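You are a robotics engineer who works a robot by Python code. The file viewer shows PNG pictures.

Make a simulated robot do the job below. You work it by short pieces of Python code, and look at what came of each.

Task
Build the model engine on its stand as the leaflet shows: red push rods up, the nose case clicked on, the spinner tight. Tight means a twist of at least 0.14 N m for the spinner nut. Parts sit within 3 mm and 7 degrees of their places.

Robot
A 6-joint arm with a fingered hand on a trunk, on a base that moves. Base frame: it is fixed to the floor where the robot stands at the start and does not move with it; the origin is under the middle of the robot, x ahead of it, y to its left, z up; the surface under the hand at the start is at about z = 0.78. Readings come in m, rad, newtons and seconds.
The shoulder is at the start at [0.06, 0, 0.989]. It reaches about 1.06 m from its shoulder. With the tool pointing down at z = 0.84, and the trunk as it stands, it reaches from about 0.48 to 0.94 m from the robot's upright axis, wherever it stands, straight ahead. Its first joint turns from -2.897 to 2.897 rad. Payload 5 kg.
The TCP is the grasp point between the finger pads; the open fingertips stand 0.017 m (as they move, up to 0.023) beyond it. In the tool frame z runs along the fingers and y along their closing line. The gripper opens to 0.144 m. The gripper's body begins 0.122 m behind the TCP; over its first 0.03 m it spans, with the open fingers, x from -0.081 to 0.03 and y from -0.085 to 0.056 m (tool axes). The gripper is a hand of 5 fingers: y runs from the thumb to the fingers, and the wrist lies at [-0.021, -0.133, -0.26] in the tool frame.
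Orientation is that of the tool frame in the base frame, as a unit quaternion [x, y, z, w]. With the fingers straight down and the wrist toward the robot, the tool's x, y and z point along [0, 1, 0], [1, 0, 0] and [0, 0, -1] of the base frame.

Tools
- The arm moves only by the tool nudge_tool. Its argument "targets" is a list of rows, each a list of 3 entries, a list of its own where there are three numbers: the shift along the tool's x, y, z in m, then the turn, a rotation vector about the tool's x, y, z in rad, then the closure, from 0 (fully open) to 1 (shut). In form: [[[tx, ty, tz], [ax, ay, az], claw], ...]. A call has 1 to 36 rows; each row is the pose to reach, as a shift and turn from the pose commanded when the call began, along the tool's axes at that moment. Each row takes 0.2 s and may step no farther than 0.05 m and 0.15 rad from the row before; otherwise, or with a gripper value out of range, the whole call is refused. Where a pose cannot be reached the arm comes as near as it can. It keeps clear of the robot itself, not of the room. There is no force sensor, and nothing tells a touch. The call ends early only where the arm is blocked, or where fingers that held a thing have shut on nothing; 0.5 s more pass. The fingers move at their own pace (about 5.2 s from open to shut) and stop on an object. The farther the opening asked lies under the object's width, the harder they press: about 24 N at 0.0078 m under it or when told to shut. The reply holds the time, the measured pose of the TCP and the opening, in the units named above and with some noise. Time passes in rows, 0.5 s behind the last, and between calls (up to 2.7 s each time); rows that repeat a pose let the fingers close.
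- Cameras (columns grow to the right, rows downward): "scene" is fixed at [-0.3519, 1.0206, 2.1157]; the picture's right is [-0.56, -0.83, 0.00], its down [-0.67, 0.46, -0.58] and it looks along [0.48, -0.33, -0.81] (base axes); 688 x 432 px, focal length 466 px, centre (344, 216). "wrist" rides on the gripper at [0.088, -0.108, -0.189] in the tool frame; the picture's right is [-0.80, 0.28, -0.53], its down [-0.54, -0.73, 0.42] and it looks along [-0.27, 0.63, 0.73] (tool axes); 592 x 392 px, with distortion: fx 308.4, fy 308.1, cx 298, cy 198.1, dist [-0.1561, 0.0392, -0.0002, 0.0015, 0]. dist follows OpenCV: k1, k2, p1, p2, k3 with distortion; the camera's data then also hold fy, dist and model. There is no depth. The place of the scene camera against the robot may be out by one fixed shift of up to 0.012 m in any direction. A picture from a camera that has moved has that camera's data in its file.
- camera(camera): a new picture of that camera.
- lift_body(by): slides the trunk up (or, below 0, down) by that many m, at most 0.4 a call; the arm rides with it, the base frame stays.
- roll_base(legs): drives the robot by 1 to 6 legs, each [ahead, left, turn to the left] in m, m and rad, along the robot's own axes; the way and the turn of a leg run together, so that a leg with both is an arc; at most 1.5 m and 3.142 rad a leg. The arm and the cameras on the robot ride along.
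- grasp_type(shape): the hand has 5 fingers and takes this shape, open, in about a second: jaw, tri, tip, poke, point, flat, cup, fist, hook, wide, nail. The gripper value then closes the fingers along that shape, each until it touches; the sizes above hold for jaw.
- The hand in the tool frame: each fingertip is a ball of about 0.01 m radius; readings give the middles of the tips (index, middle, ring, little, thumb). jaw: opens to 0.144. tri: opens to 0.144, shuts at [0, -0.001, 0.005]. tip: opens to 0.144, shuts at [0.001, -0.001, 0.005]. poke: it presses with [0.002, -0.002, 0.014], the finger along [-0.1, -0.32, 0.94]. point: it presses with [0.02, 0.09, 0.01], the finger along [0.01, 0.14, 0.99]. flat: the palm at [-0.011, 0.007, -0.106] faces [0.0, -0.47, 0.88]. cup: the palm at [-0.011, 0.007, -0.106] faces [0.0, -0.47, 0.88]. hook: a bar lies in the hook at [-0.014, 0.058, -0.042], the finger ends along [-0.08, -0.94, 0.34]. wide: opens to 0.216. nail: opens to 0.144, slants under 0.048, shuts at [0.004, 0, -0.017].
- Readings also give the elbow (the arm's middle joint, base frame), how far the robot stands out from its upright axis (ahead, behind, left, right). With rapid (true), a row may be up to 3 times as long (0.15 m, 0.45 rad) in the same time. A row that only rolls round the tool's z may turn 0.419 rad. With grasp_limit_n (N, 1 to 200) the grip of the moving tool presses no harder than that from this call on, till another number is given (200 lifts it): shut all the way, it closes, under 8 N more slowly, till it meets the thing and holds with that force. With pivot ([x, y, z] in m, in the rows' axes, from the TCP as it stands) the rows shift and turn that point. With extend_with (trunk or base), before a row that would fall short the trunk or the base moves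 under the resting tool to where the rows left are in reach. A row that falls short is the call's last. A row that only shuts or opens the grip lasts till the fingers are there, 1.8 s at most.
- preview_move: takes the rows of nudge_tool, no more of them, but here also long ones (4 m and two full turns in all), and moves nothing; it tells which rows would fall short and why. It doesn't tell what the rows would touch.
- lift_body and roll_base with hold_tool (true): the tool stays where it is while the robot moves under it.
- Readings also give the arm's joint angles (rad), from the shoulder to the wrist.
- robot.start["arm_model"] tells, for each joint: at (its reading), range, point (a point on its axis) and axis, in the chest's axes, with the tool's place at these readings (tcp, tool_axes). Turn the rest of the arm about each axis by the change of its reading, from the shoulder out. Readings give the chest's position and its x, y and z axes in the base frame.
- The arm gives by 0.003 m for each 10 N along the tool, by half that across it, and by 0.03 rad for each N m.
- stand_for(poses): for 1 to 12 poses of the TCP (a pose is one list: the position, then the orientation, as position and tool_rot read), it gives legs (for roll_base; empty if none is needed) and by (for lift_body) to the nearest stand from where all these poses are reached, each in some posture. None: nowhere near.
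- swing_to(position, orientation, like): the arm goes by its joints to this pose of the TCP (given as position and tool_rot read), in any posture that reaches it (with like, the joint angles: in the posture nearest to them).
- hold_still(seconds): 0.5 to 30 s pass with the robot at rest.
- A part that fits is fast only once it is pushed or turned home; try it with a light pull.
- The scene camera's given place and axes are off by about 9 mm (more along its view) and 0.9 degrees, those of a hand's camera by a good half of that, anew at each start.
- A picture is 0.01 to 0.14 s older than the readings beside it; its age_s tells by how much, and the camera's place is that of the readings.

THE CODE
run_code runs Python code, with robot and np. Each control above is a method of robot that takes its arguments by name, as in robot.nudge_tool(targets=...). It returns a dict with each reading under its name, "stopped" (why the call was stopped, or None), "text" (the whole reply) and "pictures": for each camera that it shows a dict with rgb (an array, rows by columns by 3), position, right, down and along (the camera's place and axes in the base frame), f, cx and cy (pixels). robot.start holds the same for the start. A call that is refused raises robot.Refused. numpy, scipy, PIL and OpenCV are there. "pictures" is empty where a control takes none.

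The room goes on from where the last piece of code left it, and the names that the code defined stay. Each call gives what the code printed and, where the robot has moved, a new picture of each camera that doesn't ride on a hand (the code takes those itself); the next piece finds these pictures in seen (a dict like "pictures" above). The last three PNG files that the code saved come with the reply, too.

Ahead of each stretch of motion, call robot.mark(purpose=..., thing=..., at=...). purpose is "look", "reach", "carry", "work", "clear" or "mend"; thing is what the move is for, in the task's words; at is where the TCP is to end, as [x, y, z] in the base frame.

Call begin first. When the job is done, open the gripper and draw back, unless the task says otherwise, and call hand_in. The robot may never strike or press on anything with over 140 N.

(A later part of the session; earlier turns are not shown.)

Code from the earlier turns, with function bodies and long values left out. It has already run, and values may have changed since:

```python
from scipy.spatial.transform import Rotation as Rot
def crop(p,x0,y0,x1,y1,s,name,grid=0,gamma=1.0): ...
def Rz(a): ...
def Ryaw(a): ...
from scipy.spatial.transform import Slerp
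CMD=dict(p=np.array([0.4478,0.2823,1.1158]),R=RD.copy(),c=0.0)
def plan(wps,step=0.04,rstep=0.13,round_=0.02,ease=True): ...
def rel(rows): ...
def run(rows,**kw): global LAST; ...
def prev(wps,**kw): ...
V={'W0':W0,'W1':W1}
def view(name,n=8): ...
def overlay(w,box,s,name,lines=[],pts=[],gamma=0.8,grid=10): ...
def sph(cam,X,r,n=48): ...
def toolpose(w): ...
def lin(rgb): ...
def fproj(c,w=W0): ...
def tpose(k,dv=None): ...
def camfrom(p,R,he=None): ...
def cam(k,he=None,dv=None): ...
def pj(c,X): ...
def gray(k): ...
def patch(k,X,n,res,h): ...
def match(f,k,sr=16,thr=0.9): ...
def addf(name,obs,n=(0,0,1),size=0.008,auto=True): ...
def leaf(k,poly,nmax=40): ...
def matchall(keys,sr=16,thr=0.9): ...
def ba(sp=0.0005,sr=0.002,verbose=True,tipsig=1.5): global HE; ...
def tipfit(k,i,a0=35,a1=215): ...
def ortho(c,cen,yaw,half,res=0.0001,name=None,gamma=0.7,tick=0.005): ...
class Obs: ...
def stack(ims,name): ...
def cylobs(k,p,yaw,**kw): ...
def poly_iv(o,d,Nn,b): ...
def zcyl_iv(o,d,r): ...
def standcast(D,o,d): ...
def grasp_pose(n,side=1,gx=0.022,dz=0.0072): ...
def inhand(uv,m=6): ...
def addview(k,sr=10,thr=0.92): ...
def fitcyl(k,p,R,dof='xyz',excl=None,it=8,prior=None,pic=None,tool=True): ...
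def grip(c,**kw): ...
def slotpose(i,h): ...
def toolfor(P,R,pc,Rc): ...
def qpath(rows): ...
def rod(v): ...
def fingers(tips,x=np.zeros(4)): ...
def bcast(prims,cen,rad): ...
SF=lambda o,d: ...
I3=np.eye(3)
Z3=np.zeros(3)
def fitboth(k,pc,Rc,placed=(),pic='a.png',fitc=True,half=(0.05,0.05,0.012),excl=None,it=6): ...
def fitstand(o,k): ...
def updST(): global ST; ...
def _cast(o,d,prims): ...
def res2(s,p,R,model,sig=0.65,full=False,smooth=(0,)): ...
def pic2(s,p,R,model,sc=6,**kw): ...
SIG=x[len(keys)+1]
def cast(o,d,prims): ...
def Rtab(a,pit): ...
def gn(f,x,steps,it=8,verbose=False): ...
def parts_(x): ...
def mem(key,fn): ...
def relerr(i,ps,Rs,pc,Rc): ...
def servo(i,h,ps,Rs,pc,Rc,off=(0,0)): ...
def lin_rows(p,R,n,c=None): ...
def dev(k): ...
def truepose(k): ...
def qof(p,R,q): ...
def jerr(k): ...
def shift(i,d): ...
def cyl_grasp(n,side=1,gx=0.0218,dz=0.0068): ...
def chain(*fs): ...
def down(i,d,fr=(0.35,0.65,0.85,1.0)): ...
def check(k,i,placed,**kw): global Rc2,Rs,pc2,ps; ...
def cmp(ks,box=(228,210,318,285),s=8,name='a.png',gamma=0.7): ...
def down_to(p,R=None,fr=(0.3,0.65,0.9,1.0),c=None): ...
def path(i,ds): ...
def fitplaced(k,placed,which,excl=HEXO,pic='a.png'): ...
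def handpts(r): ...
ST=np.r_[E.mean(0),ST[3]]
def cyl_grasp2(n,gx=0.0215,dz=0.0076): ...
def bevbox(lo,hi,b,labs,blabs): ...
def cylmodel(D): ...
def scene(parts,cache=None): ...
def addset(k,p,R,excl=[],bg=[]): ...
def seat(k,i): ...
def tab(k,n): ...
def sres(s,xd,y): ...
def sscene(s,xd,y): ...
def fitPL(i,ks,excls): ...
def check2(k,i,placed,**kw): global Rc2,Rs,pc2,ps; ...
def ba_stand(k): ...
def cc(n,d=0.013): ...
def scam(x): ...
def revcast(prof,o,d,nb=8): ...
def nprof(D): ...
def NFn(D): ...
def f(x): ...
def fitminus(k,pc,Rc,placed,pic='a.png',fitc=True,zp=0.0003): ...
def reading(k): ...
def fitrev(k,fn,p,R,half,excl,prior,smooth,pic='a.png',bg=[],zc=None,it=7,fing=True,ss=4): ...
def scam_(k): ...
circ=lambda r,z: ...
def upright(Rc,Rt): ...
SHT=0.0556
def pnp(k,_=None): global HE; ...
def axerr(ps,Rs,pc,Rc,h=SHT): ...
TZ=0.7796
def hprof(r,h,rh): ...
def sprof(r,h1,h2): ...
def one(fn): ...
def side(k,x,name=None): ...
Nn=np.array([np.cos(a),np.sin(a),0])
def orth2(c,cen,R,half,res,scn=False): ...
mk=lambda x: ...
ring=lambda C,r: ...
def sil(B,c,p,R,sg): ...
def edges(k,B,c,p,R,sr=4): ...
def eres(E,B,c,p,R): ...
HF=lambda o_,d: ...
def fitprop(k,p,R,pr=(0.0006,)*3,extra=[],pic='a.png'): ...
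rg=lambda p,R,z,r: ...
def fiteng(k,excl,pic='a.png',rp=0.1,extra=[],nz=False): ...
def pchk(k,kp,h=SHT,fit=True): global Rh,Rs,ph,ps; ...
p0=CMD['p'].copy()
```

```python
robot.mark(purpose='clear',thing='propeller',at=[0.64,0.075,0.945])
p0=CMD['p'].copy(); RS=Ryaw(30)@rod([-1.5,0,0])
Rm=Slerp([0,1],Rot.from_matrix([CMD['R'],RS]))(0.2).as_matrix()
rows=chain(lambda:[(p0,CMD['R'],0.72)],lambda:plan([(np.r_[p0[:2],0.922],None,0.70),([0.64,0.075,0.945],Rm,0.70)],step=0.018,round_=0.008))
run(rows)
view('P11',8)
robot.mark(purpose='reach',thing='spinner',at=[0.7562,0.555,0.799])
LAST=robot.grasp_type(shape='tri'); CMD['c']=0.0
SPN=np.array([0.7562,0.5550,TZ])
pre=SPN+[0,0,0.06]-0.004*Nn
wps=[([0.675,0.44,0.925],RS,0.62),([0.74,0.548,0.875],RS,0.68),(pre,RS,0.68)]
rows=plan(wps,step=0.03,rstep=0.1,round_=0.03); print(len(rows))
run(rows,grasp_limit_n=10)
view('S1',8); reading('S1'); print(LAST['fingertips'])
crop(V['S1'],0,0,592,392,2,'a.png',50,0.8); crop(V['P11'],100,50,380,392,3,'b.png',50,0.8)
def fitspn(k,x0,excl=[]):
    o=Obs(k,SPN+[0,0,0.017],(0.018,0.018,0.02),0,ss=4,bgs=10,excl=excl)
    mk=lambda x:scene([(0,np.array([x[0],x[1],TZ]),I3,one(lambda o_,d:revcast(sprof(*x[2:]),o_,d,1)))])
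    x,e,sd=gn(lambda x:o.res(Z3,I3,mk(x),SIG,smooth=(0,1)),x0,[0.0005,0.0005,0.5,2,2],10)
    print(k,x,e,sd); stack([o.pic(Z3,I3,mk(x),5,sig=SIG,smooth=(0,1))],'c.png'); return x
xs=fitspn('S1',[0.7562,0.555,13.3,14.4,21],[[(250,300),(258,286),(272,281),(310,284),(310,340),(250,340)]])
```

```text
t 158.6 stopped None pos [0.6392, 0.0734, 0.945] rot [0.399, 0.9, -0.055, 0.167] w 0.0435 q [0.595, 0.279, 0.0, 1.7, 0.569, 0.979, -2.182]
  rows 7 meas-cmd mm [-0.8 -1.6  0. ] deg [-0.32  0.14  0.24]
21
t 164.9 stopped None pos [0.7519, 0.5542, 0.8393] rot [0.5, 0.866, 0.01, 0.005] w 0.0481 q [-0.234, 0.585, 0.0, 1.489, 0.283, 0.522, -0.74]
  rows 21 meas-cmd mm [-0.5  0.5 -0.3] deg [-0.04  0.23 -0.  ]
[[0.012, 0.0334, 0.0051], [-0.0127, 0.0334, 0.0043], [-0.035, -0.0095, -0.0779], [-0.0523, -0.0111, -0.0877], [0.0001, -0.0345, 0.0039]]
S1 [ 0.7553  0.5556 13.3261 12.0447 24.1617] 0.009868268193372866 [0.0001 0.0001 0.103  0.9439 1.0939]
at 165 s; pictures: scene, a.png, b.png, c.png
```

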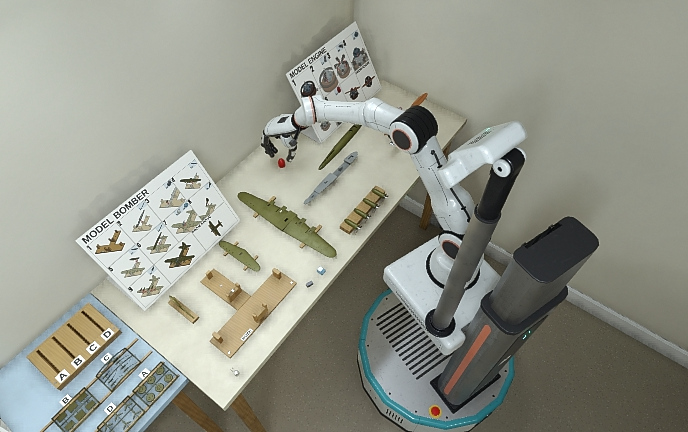

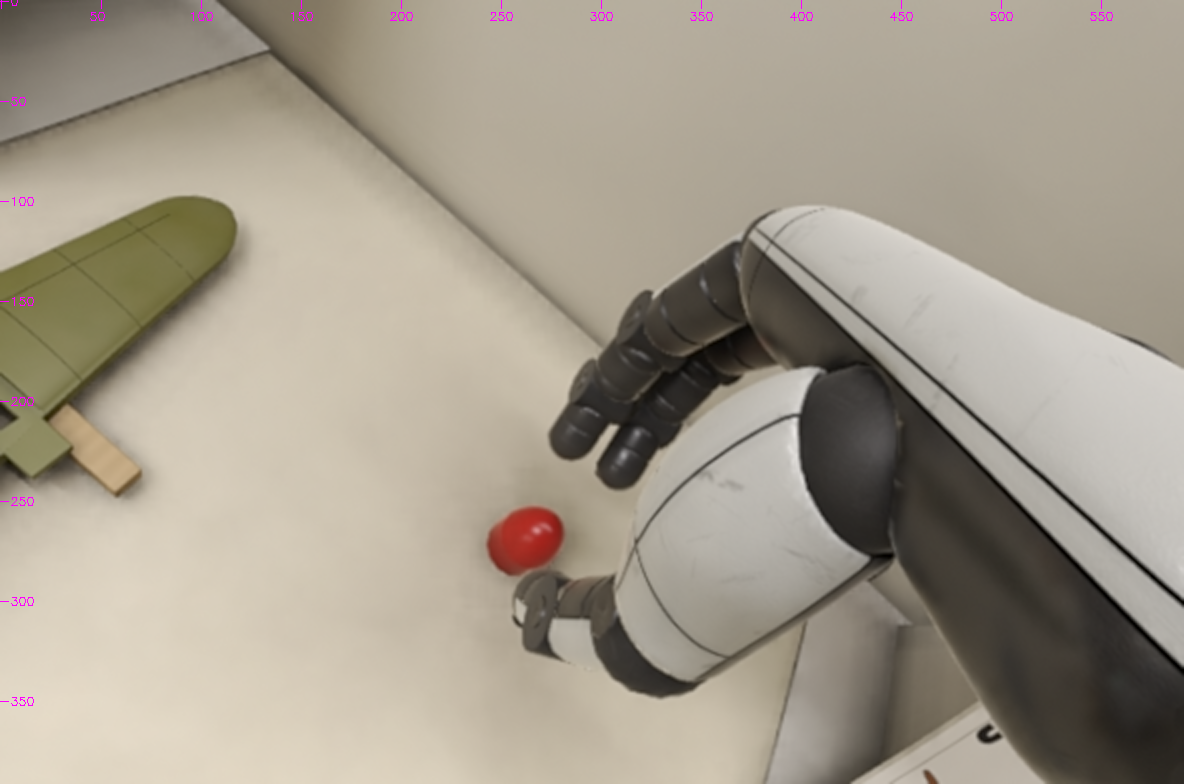

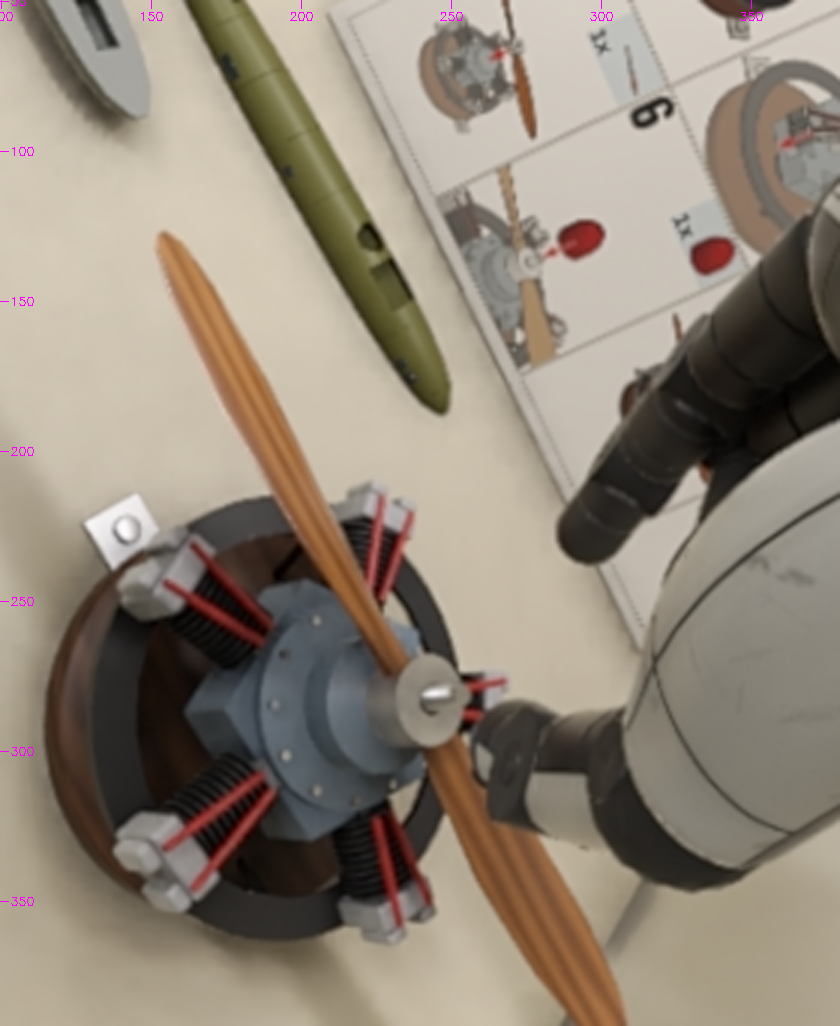

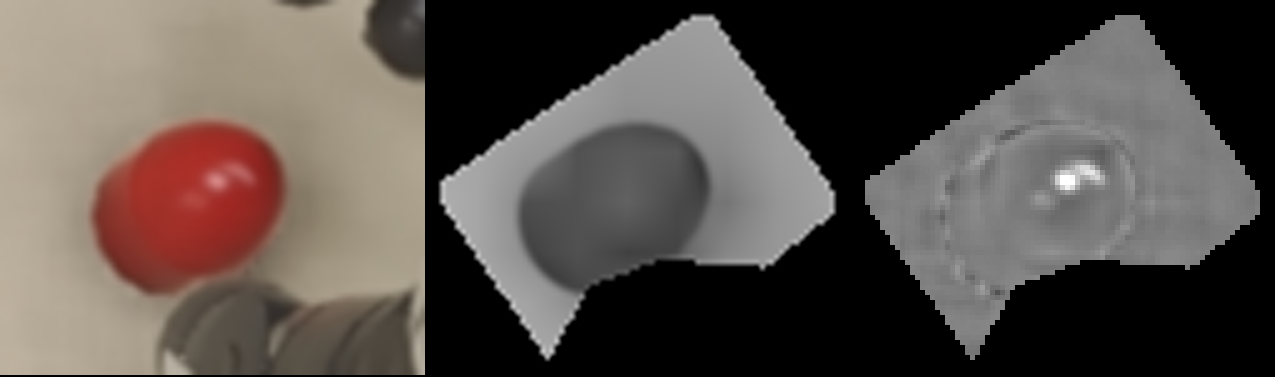

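```python
SPN=np.array([0.7558,0.5554,TZ])
pg=SPN+[0,0,0.0193]-0.0005*RS[:,1]
run(down_to(pg,fr=(0.08,0.25,0.45,0.65,0.82,0.94,1.0),c=0.75))
view('S2',8); print(reading('S2')[0],LAST['fingertips'])
k='S2'; c=cam(k); tp,tR=tpose(k); print([tp+tR@LAST['fingertips'][i] for i in (0,1,4)])
overlay(V[k],(240,200,335,320),8,'a.png',lines=[(pj(c,ring(SPN+[0,0,z],r)),(0,255,0)) for z,r in[(0,0.0133),(0.0145,0.0133),(0.029,0.0096),(0.0355,0.001)]]);
```

```text
t 166.8 stopped None pos [0.7533, 0.5548, 0.7983] rot [0.5, 0.866, 0.01, 0.005] w 0.0338 q [-0.236, 0.642, 0.0, 1.508, 0.377, 0.442, -0.798]
  rows 7 meas-cmd mm [-2.1 -0.4 -0.6] deg [-0.04  0.23 -0.  ]
[0.7524 0.5555 0.7986] [[0.012, 0.0281, 0.0054], [-0.0118, 0.0271, 0.0051], [-0.0354, -0.0103, -0.0795], [-0.0504, -0.0111, -0.0893], [0.0012, -0.0251, 0.0036]]
[array([0.7709, 0.58  , 0.7938]), array([0.7819, 0.5588, 0.7941]), array([0.7301, 0.5441, 0.7944])]
at 167 s; pictures: scene, a.png
```

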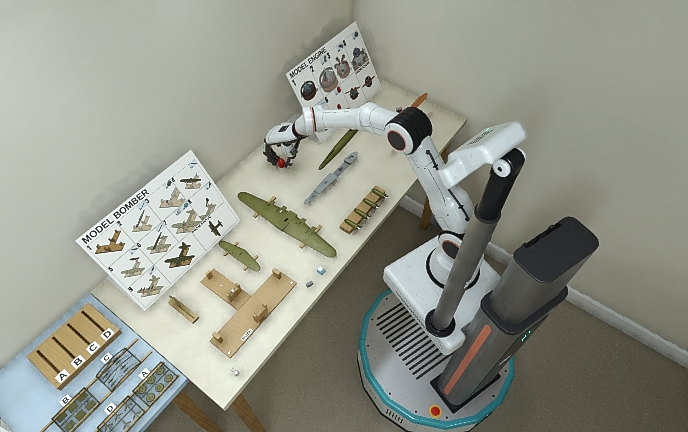

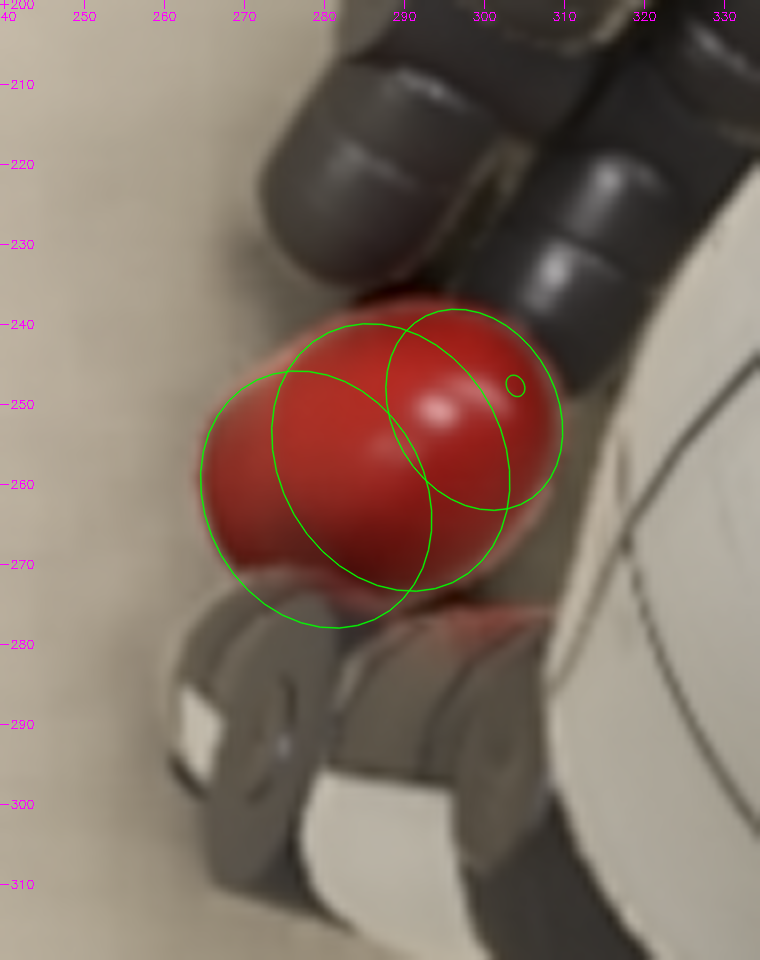

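```python
p=CMD['p']+[0.0012,-0.0002,0.0002]
run([(p,RS,0.76),(p,RS,1.0),(p,RS,1.0)],grasp_limit_n=10)
view('S3',8); print(reading('S3')[0],LAST['fingertips'])
robot.mark(purpose='carry',thing='spinner',at=[0.6407,0.0581,0.915])
p0=CMD['p'].copy()
run([(p0+[0,0,z]-n*Nn,RS,1.0) for z,n in [(0.003,0),(0.009,0),(0.018,0.001),(0.029,0.004),(0.04,0.009),(0.047,0.013),(0.05,0.015)]])
view('S4',8); print(reading('S4')[0],LAST['fingertips'])
cmp(['S2','S3','S4'],box=(250,215,325,290),s=7,name='a.png')
```

```text
t 168.7 stopped None pos [0.7566, 0.5535, 0.7988] rot [0.5, 0.866, 0.01, 0.005] w 0.021 q [-0.232, 0.646, 0.0, 1.501, 0.377, 0.447, -0.799]
  rows 3 meas-cmd mm [ 0.  -1.5 -0.3] deg [-0.04  0.23 -0.  ]
[0.7552 0.5536 0.7989] [[0.0122, 0.0182, 0.0053], [-0.0126, 0.0197, 0.0041], [-0.0348, -0.0101, -0.0889], [-0.0517, -0.0086, -0.0969], [-0.0009, -0.022, 0.0034]]
t 170.5 stopped None pos [0.7427, 0.5492, 0.8489] rot [0.5, 0.866, 0.01, 0.005] w 0.021 q [-0.23, 0.548, 0.0, 1.524, 0.286, 0.525, -0.745]
  rows 7 meas-cmd mm [ 0.3 -0.7 -0.2] deg [-0.04  0.23 -0.  ]
[0.742  0.5494 0.8485] [[0.0122, 0.0182, 0.0053], [-0.0126, 0.0197, 0.0041], [-0.0365, -0.0056, -0.0926], [-0.0531, -0.0075, -0.1002], [-0.0009, -0.022, 0.0034]]
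at 171 s; pictures: scene, a.png
```

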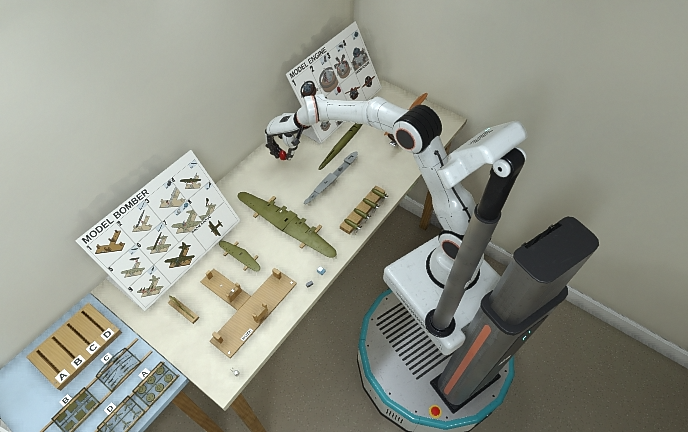

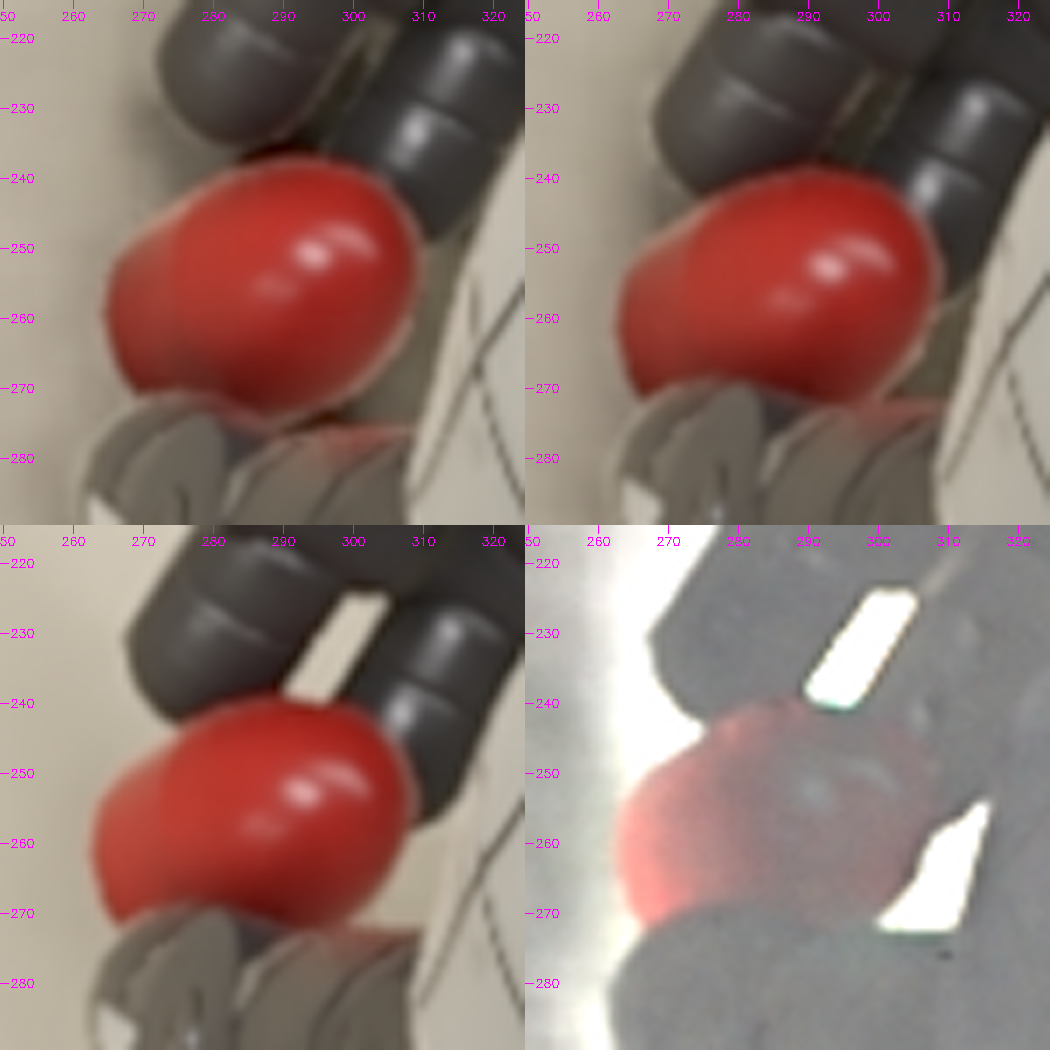

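```python
def prism(o,d,n,ap,z0,z1,ph):
    lab=np.zeros(len(d),np.int16); best=np.full(len(d),1e9,np.float32); cen=np.float32([0,0,(z0+z1)/2])
    s=np.nonzero((np.cross(d,cen-o)**2).sum(1)<(ap*1.2)**2+(z1-z0)**2/4)[0]; D=d[s].astype(float)
    a=np.radians(ph)+np.arange(n)*2*np.pi/n; Nm=np.r_[np.c_[np.cos(a),np.sin(a),0*a],[[0,0,1],[0,0,-1]]]; h=np.r_[[ap]*n,z1,-z0]
    den=D@Nm.T; t=(h-Nm@o)/np.where(np.abs(den)<1e-9,1e-9,den); ti=np.where(den<0,t,-1e9).max(1); to=np.where(den>0,t,1e9).min(1); m=ti<to
    lab[s[m]]=1; best[s[m]]=ti[m]; return lab,best
def ellip(o,d,r,zc,h):
    S=np.array([1/r,1/r,1/h]); O=(o-[0,0,zc])*S; D=d*S; A=(D*D).sum(1); B=D@O; Q=B*B-A*(O@O-1); m=Q>0
    return (2*m).astype(np.int16),np.where(m,(-B-np.sqrt(np.maximum(Q,0)))/A,1e9).astype(np.float32)
def SPF(q,n=12):
    def f(o,d):
        l,b=prism(o,d,n,q[0],0,q[1],q[5]); l2,b2=ellip(o,d,q[2],q[3],q[4]); m=b2<b; l[m]=2; b[m]=b2[m]; return l,b
    return f
for k in ['P4','S1']: reading(k)
ks=['F2','P1','P2','P4','S1']; TH1=[(250,300),(258,286),(272,281),(310,284),(310,340),(250,340)]
Os=[Obs(k,SPN+[0,0,0.017],(0.016,0.016,0.019),0,ss=4,bgs=10,excl=[TH1] if k=='S1' else []) for k in ks]
def allres(x,n): return np.concatenate([o.res(Z3,I3,scene([(0,SPN+x[6+3*i:9+3*i],I3,SPF(x[:6],n))]),SIG,smooth=(0,1,2)) for i,o in enumerate(Os)]+[0.08*x[6:]/0.0008])
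import time; t0=time.time()
q=np.array([12.8,17,13.4,17,18.5,0.]); offs=[]
for i,o in enumerate(Os):
    x,e,sd=gn(lambda x:np.r_[o.res(Z3,I3,scene([(0,SPN+x,I3,SPF(q+[0.2,0,0,0,0,0],36))]),SIG,smooth=(0,1,2)),0.08*x/0.0008],np.zeros(3),[0.0004]*3,4); offs.append(x)
print(np.round(np.array(offs)*1000,2),time.time()-t0)
for n in(8,10,12,16):
    print(n,[round(float(np.mean(allres(np.r_[13.0*(np.pi/n)/np.tan(np.pi/n)**0.5/(np.pi/n)**0.5,q[1:5],p_,np.ravel(offs)],n)**2))**0.5*1000,2) for p_ in np.arange(6)*60/n])
print(time.time()-t0)
```

```text
[[ 0.87  0.23 -1.49]
 [ 0.58 -0.9  -1.02]
 [ 0.97 -0.72 -1.52]
 [-0.11 -0.52 -1.26]
 [-0.27  0.02 -1.43]] 6.408186435699463
8 [10.71, 10.81, 10.77, 10.68, 10.76, 10.69]
10 [10.52, 10.55, 10.56, 10.63, 10.6, 10.55]
12 [10.48, 10.38, 10.43, 10.52, 10.58, 10.58]
16 [10.44, 10.43, 10.46, 10.46, 10.46, 10.46]
9.379602670669556
at 171 s; pictures: none, as the robot has not moved
```

```python
x=np.r_[12.85,16,13.4,16,18.5,6,np.ravel(offs)]
x,e,sd=gn(lambda x:allres(x,12),x,[0.3,1.5,0.3,1,1,5]+[0.0004]*15,7); print(np.round(x[:6],2),np.round(sd[:6],2),np.round(x[6:].reshape(-1,3)*1000,2),e)
SQ=x[:6].copy(); stack([o.pic(Z3,I3,scene([(0,SPN+x[6+3*i:9+3*i],I3,SPF(SQ))]),4,sig=SIG,smooth=(0,1,2)) for i,o in enumerate(Os) if i in(1,2,4)],'a.png')
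def fitsp(k,p,R,excl,prior=[.002,.002,.0007,2,2,30],pic=None,bg=[],bgs=12):
    tc=camfrom(Z3,I3); o=Obs(k,p+R@[0,0,0.017],(0.016,0.016,0.019),R,ss=4,excl=excl,bgs=bgs,camf=lambda:tc); c={}
    FGk=[(0,Z3,I3,bcast(fingers(V[k]['r']['fingertips']),(0,35,-5),55))]
    def pose(x): RR=R@rod(x[3:6]); return p+x[:3]+(R-RR)@[0,0,0.015],RR
    def mk(x): return scene([(0,*pose(x),SPF(np.r_[SQ[:5],0])),(x[6:].tobytes(),Z3,I3,bcast(fingers(V[k]['r']['fingertips'],x[6:]),(0,35,-5),55))]+bg,c)
    sm=(0,1,2,84,85)
    x,e,sd=gn(lambda x:np.r_[o.res(Z3,I3,mk(x),SIG,smooth=sm),0.05*x/np.r_[prior,[0.001]*4]],np.zeros(10),[0.0004]*3+[1.2]*2+[5]+[0.0004]*4,8)
    P,RR=pose(x); print(k,'bottom in tool',np.round(P*1000,2),'rot',np.round(x[3:6],2),'e',round(e,4),'sd',np.round(sd[:3]*1000,2),np.round(sd[3:6],2))
    if pic: stack([o.pic(Z3,I3,mk(x),5,sig=SIG,smooth=sm)],pic)
    return P,RR
THS=[(255,296),(261,274),(268,268),(278,266),(292,270),(308,269),(313,250),(322,228),(400,220),(400,350),(255,345)]
tp,tR=tpose('S2'); a,b=fitsp('S2',tR.T@(SPN-tp),tR.T@Rz(SQ[5]),[THS])
tp,tR=tpose('S3'); a0,b0=tR.T@(SPN-tp),tR.T@Rz(SQ[5]); print(a0); a,b=fitsp('S3',a0,b0,[THS],pic='b.png')
pn,Rn=fitsp('S4',a0,b0,[THS],pic='c.png')
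```

```text
[13.04 18.55 13.37 14.69 20.56  5.95] [0.02 0.46 0.02 0.13 0.14 0.3 ] [[ 0.39  0.76 -0.14]
 [ 0.35 -0.75 -0.08]
 [ 0.55 -0.4  -0.39]
 [-0.61 -0.23  0.12]
 [-0.41  0.14 -0.68]] 0.009951163633579547
S2 bottom in tool [-1.63  3.19 19.59] rot [-0.66 -2.09  3.08] e 0.0149 sd [0.29 0.42 0.7 ] [0.55 0.86 1.25]
[0.0012 0.001  0.0193]
S3 bottom in tool [-0.81  0.96 19.43] rot [ -0.39  -1.68 -12.27] e 0.0143 sd [0.26 0.37 0.61] [0.73 0.88 2.01]
S4 bottom in tool [-0.56  0.49 19.05] rot [ 1.03 -0.63  3.63] e 0.0171 sd [0.31 0.43 0.73] [0.53 0.95 1.66]
at 171 s; pictures: a.png, b.png, c.png
```

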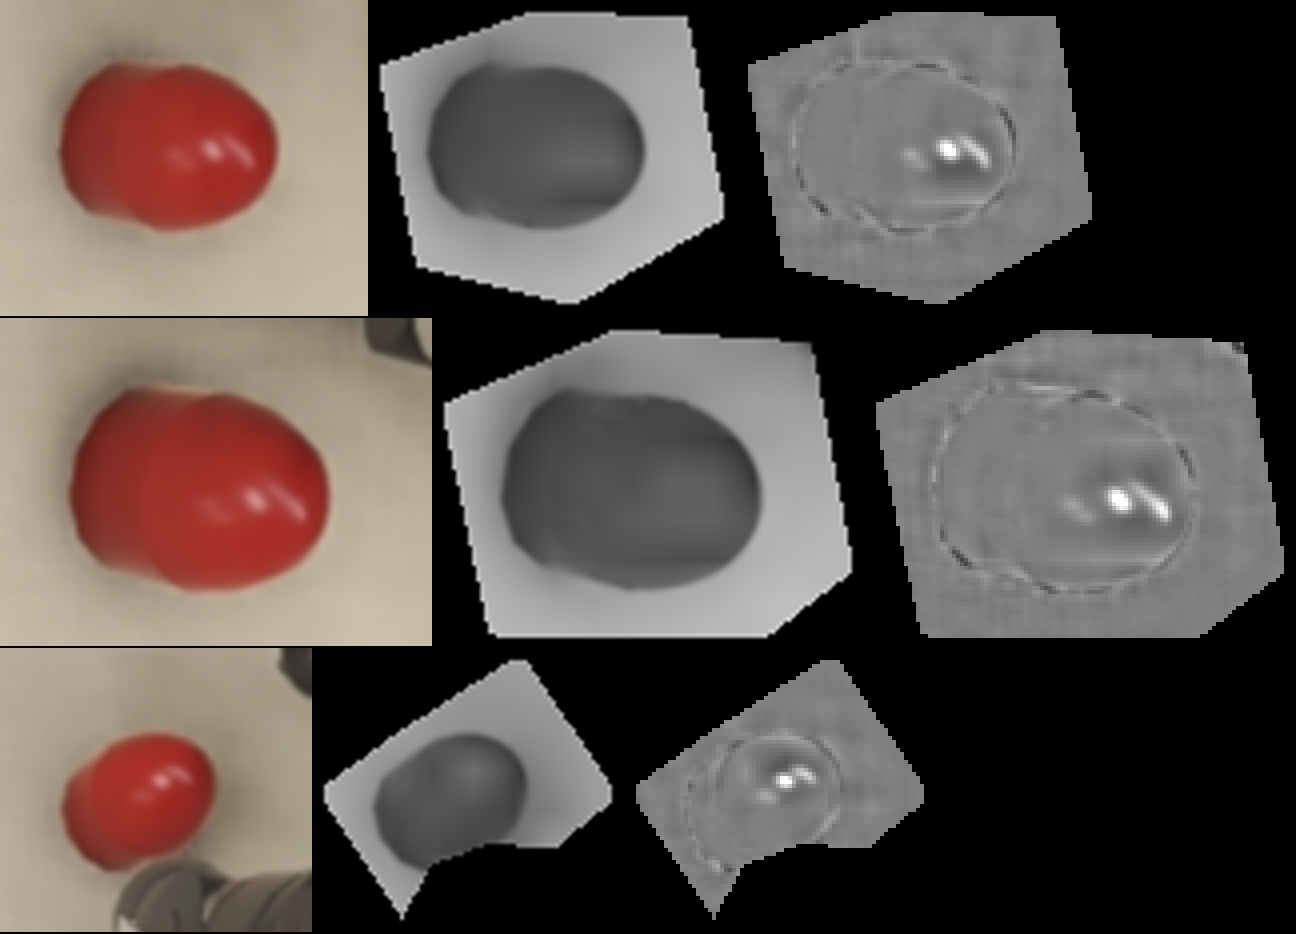

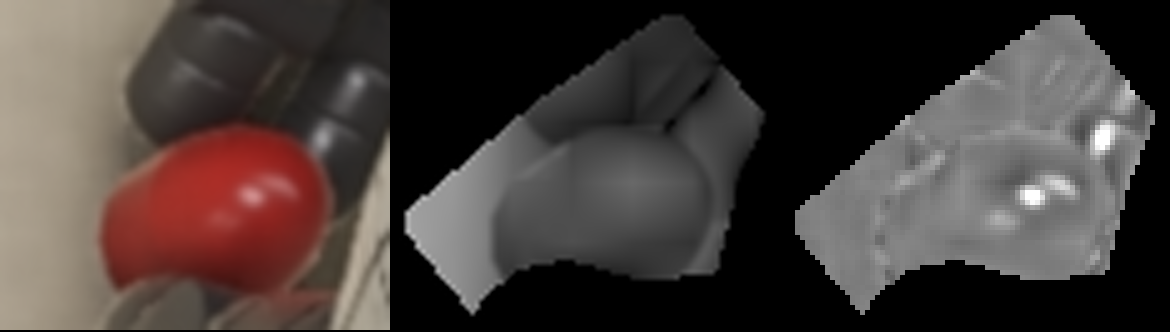

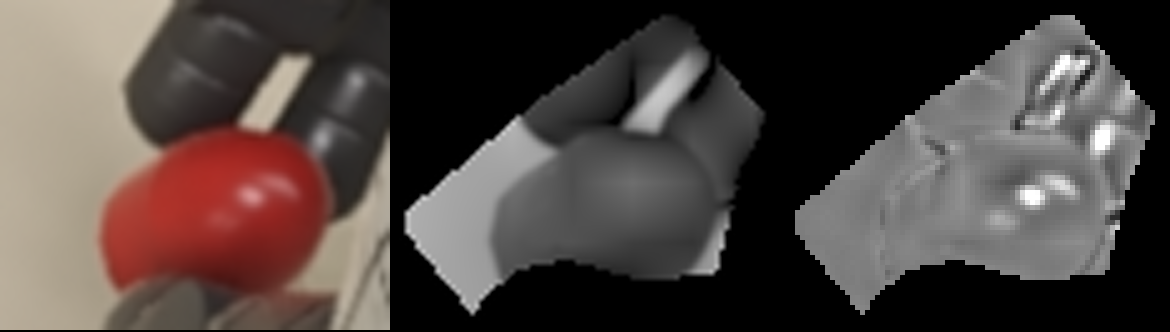

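```python
pn=np.array([-0.0006,0.00055,0.0192]); Rn=b0.copy()
def RSy(y): return Ryaw(y)@rod([-1.5,0,0])
def spose(y,h,off=np.zeros(3)): R=RSy(y); return ST[:3]+[0,0,h]-R@pn+off,R
pe,Re=spose(40,SHT+0.006,np.array([0,0.0003,0.0003]))
robot.mark(purpose='carry',thing='spinner',at=(pe-[0,0,0.009]).round(4).tolist())
wps=[([0.70,0.50,0.91],RS,1.0),([0.665,0.36,0.94],RSy(33),1.0),(np.r_[pe[:2]+[0.003,0.04],0.94],Re,1.0),(pe,Re,1.0)]
rows=plan(wps,step=0.032,rstep=0.1,round_=0.03)
stroke=[(*spose(y,0.05),1.0) for y in np.arange(30,-151,-10)]
print(np.round(qpath(rows+stroke)[len(rows)-1:],2))
run(rows)
view('S5',8); print(LAST['fingertips'])
crop(V['S5'],0,0,592,392,2,'a.png',50,0.8);
cmp(['S4','S5'],box=(245,215,325,295),s=7,name='b.png')
ps,Rs=pnp('S5'); axerr(ps,Rs,pn,Rn); print('true-cmd',np.round((ST[:3]-Rz(ST[3])@Rs.T@ps-CMD['p'])*1000,2))
```

```text
[[ 0.65  0.54  0.    1.34  0.31  1.4  -2.    0.  ]
 [ 0.64  0.48  0.    1.47  0.4   1.21 -1.83  0.  ]
 [ 0.63  0.42  0.    1.56  0.45  1.04 -1.65  0.  ]
 [ 0.6   0.36  0.    1.64  0.47  0.87 -1.43  0.  ]
 [ 0.57  0.31  0.    1.71  0.43  0.72 -1.18  0.  ]
 [ 0.53  0.27  0.    1.76  0.31  0.59 -0.85  0.  ]
 [ 0.49  0.25  0.    1.8   0.08  0.5  -0.42  0.  ]
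 [ 0.44  0.24  0.    1.81 -0.25  0.49  0.06  0.  ]
 [ 0.39  0.24  0.    1.81 -0.56  0.56  0.48  0.  ]
 [ 0.34  0.26  0.    1.78 -0.78  0.68  0.78  0.  ]
 [ 0.3   0.29  0.    1.74 -0.92  0.83  0.98  0.  ]
 [ 0.27  0.33  0.    1.68 -1.01  0.99  1.12  0.  ]
 [ 0.24  0.39  0.    1.61 -1.07  1.16  1.22  0.  ]
 [ 0.22  0.45  0.    1.52 -1.11  1.33  1.29  0.  ]
 [ 0.21  0.51  0.    1.42 -1.15  1.51  1.34  0.  ]
 [ 0.2   0.59  0.    1.3  -1.19  1.69  1.37  0.  ]
 [ 0.21  0.67  0.    1.18 -1.23  1.88  1.39  0.  ]
 [ 0.22  0.75  0.    1.04 -1.29  2.07  1.38  0.  ]
 [ 0.23  0.85  0.    0.88 -1.38  2.29  1.35  0.  ]
 [ 0.25  0.95  0.    0.7  -1.53  2.58  1.24  0.  ]]
t 175.4 stopped None pos [0.6392, 0.0581, 0.927] rot [0.422, 0.906, 0.012, 0.005] w 0.0213 q [0.648, 0.545, 0.0, 1.337, 0.309, 1.41, -1.998]
  rows 19 meas-cmd mm [-0.3 -0.1  2.3] deg [0.04 0.05 0.05]
[[0.0122, 0.0182, 0.0053], [-0.0126, 0.0197, 0.0041], [-0.0365, -0.0056, -0.0926], [-0.0531, -0.0075, -0.1002], [-0.0009, -0.022, 0.0034]]
pnp 50 0.052
bore mouth vs shaft (world x,y, up) mm [-0.75 -0.27  6.72] lean deg [ 0.01 -0.16]
true-cmd [-0.7  -0.58  0.43]
at 175 s; pictures: scene, a.png, b.png
```

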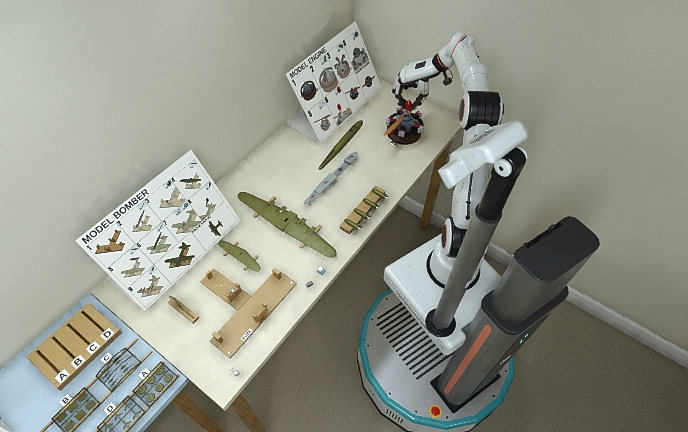

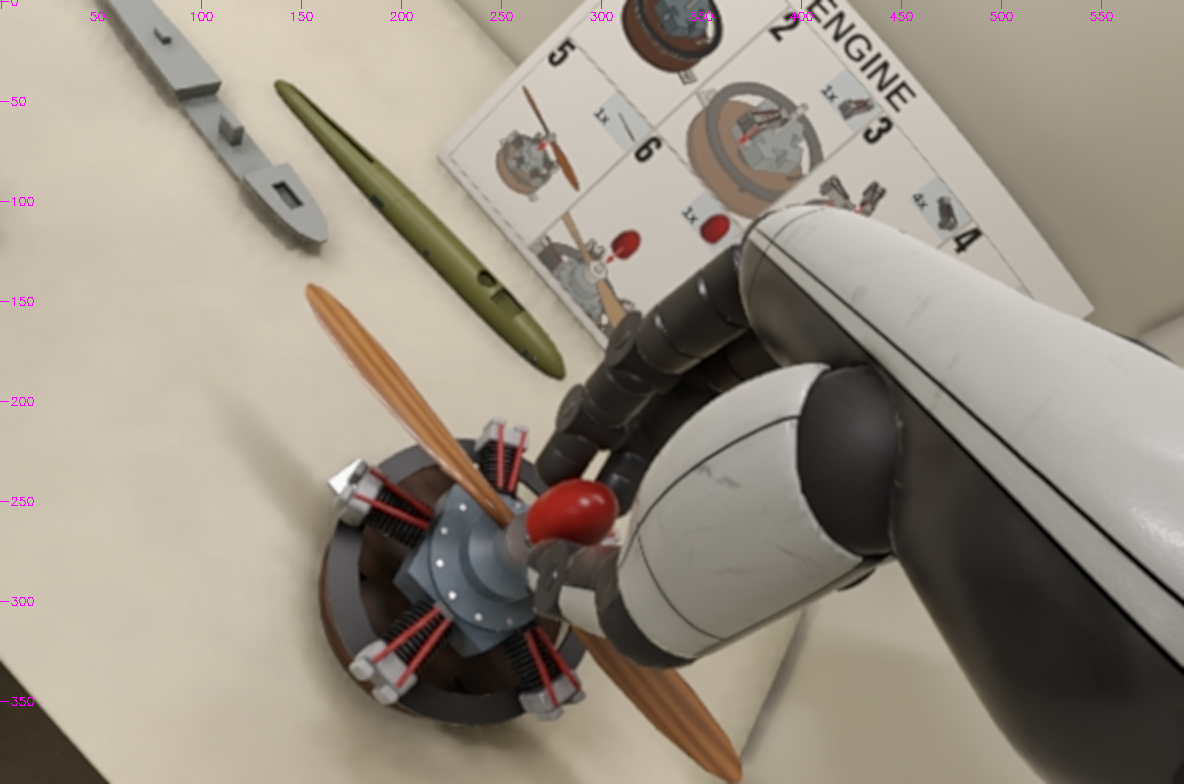

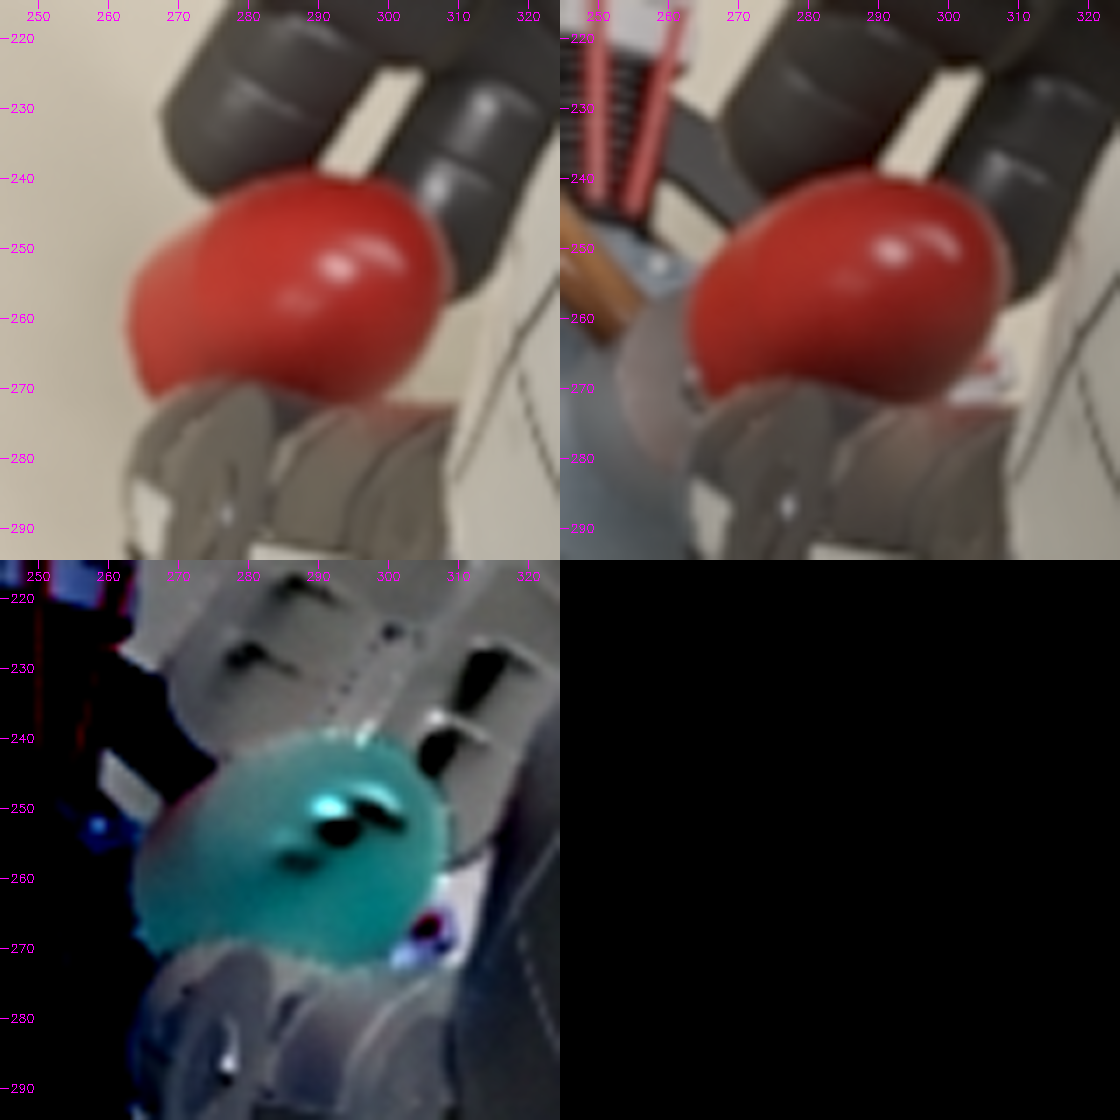

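```python
def schk(k,kp,h=SHT):
    global ps,Rs
    view(k,8); ps,Rs=pnp(k); axerr(ps,Rs,pn,Rn,h); Rt=Rz(ST[3])@Rs.T
    print('true-cmd',np.round((ST[:3]-Rt@ps-CMD['p'])*1000,2),np.round(np.degrees(Rot.from_matrix(Rt@CMD['R'].T).as_rotvec()),2),LAST['fingertips'])
    cmp([kp,k],box=(245,215,325,295),s=7,name='a.png')
run(down_to(CMD['p']+[0.0005,0.0002,-0.0083],fr=(0.25,0.55,0.8,0.92,1.0)))
schk('S6','S5')
```

```text
t 176.5 stopped None pos [0.6398, 0.0569, 0.9163] rot [0.422, 0.906, 0.012, 0.004] w 0.021 q [0.646, 0.553, 0.0, 1.342, 0.318, 1.396, -2.002]
  rows 5 meas-cmd mm [-0.2 -1.5 -0.1] deg [0.09 0.15 0.05]
pnp 51 0.041
bore mouth vs shaft (world x,y, up) mm [ 0.79 -0.5  -1.57] lean deg [ 0.   -0.23]
true-cmd [ 0.34 -1.04  0.43] [0.1  0.15 0.05] [[0.0122, 0.0182, 0.0053], [-0.0126, 0.0197, 0.0041], [-0.0365, -0.0056, -0.0926], [-0.0531, -0.0075, -0.1002], [-0.0009, -0.022, 0.0034]]
at 177 s; pictures: scene, a.png
```

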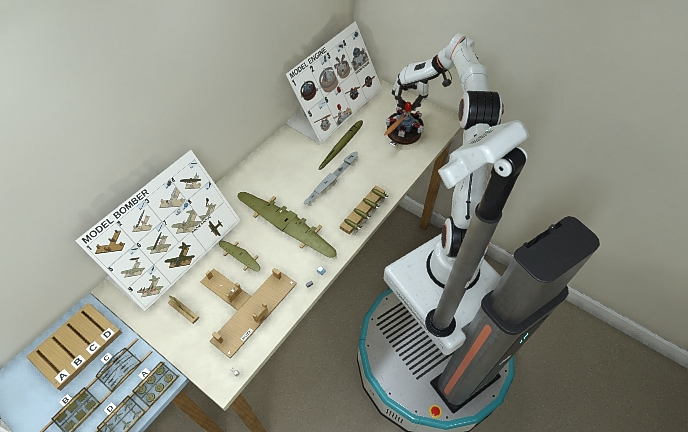

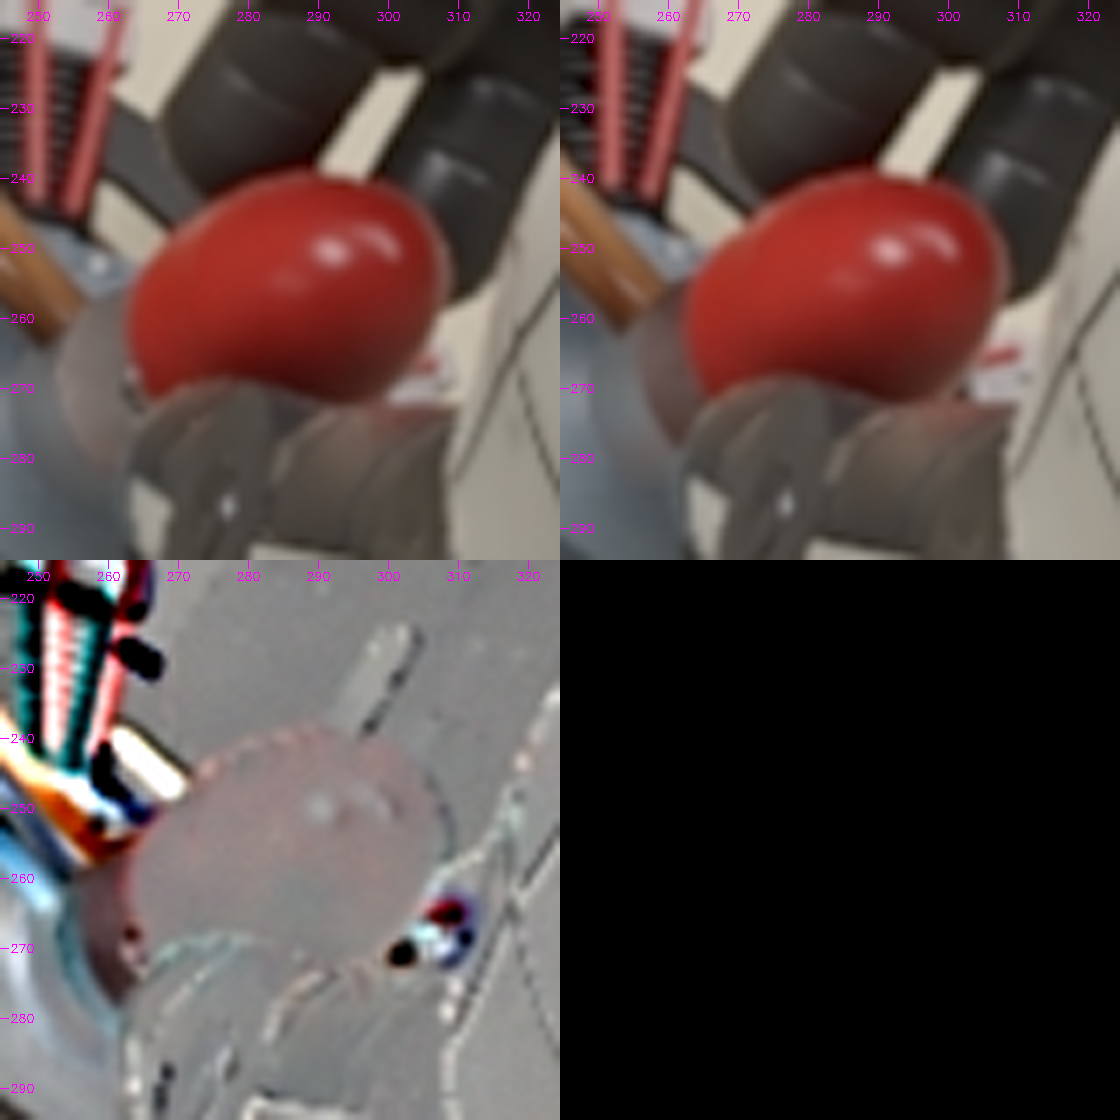

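```python
run(down_to(CMD['p']+[-0.0004,0.0004,-0.0025]))
schk('S7','S6')
```

```text
t 177.5 stopped None pos [0.641, 0.0583, 0.9153] rot [0.422, 0.906, 0.012, 0.005] w 0.021 q [0.646, 0.555, 0.0, 1.347, 0.323, 1.388, -2.004]
  rows 4 meas-cmd mm [ 1.4 -0.5  1.4] deg [0.04 0.05 0.05]
pnp 51 0.039
bore mouth vs shaft (world x,y, up) mm [ 0.92  0.08 -3.91] lean deg [ 0.03 -0.17]
true-cmd [ 0.87 -0.83  0.6 ] [0.04 0.18 0.05] [[0.0122, 0.0182, 0.0053], [-0.0126, 0.0197, 0.0041], [-0.0365, -0.0056, -0.0926], [-0.0531, -0.0075, -0.1002], [-0.0009, -0.022, 0.0034]]
at 177 s; pictures: scene, a.png
```

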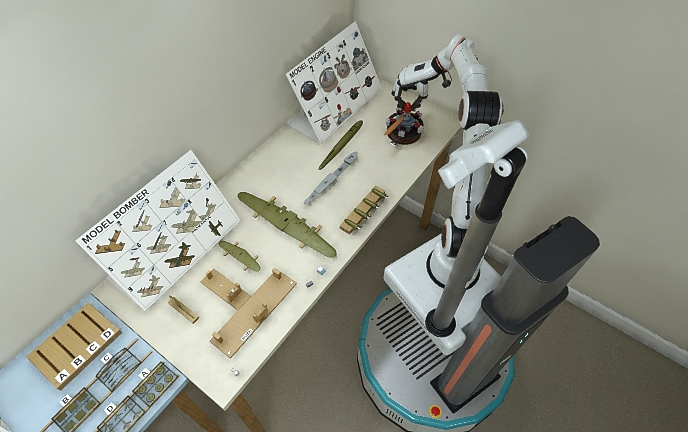

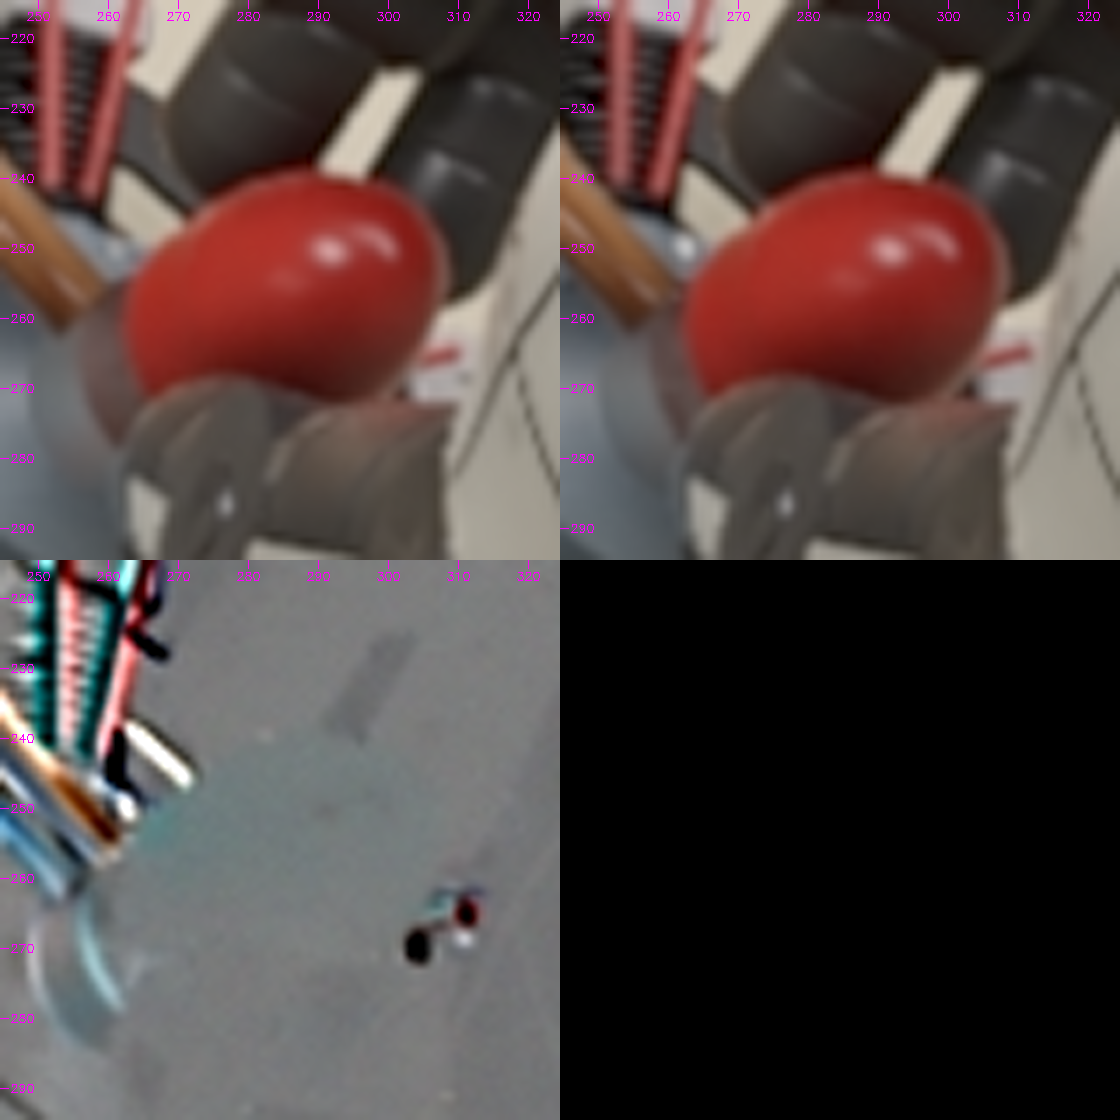

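```python
run(down_to(CMD['p']+[-0.0004,0.0,-0.0035]))
schk('S8','S7')
```

```text
t 178.7 stopped None pos [0.6386, 0.0585, 0.9121] rot [0.422, 0.906, 0.013, 0.005] w 0.021 q [0.646, 0.553, 0.0, 1.358, 0.328, 1.381, -2.009]
  rows 4 meas-cmd mm [-0.6 -0.3  1.7] deg [ 0.14 -0.    0.05]
pnp 51 0.036
bore mouth vs shaft (world x,y, up) mm [-0.33  0.7  -7.13] lean deg [ 0.02 -0.14]
true-cmd [ 0.02 -0.21  0.88] [0.01 0.16 0.  ] [[0.0122, 0.0182, 0.0053], [-0.0126, 0.0197, 0.0041], [-0.0365, -0.0056, -0.0926], [-0.0531, -0.0075, -0.1002], [-0.0009, -0.022, 0.0034]]
at 179 s; pictures: scene, a.png
```

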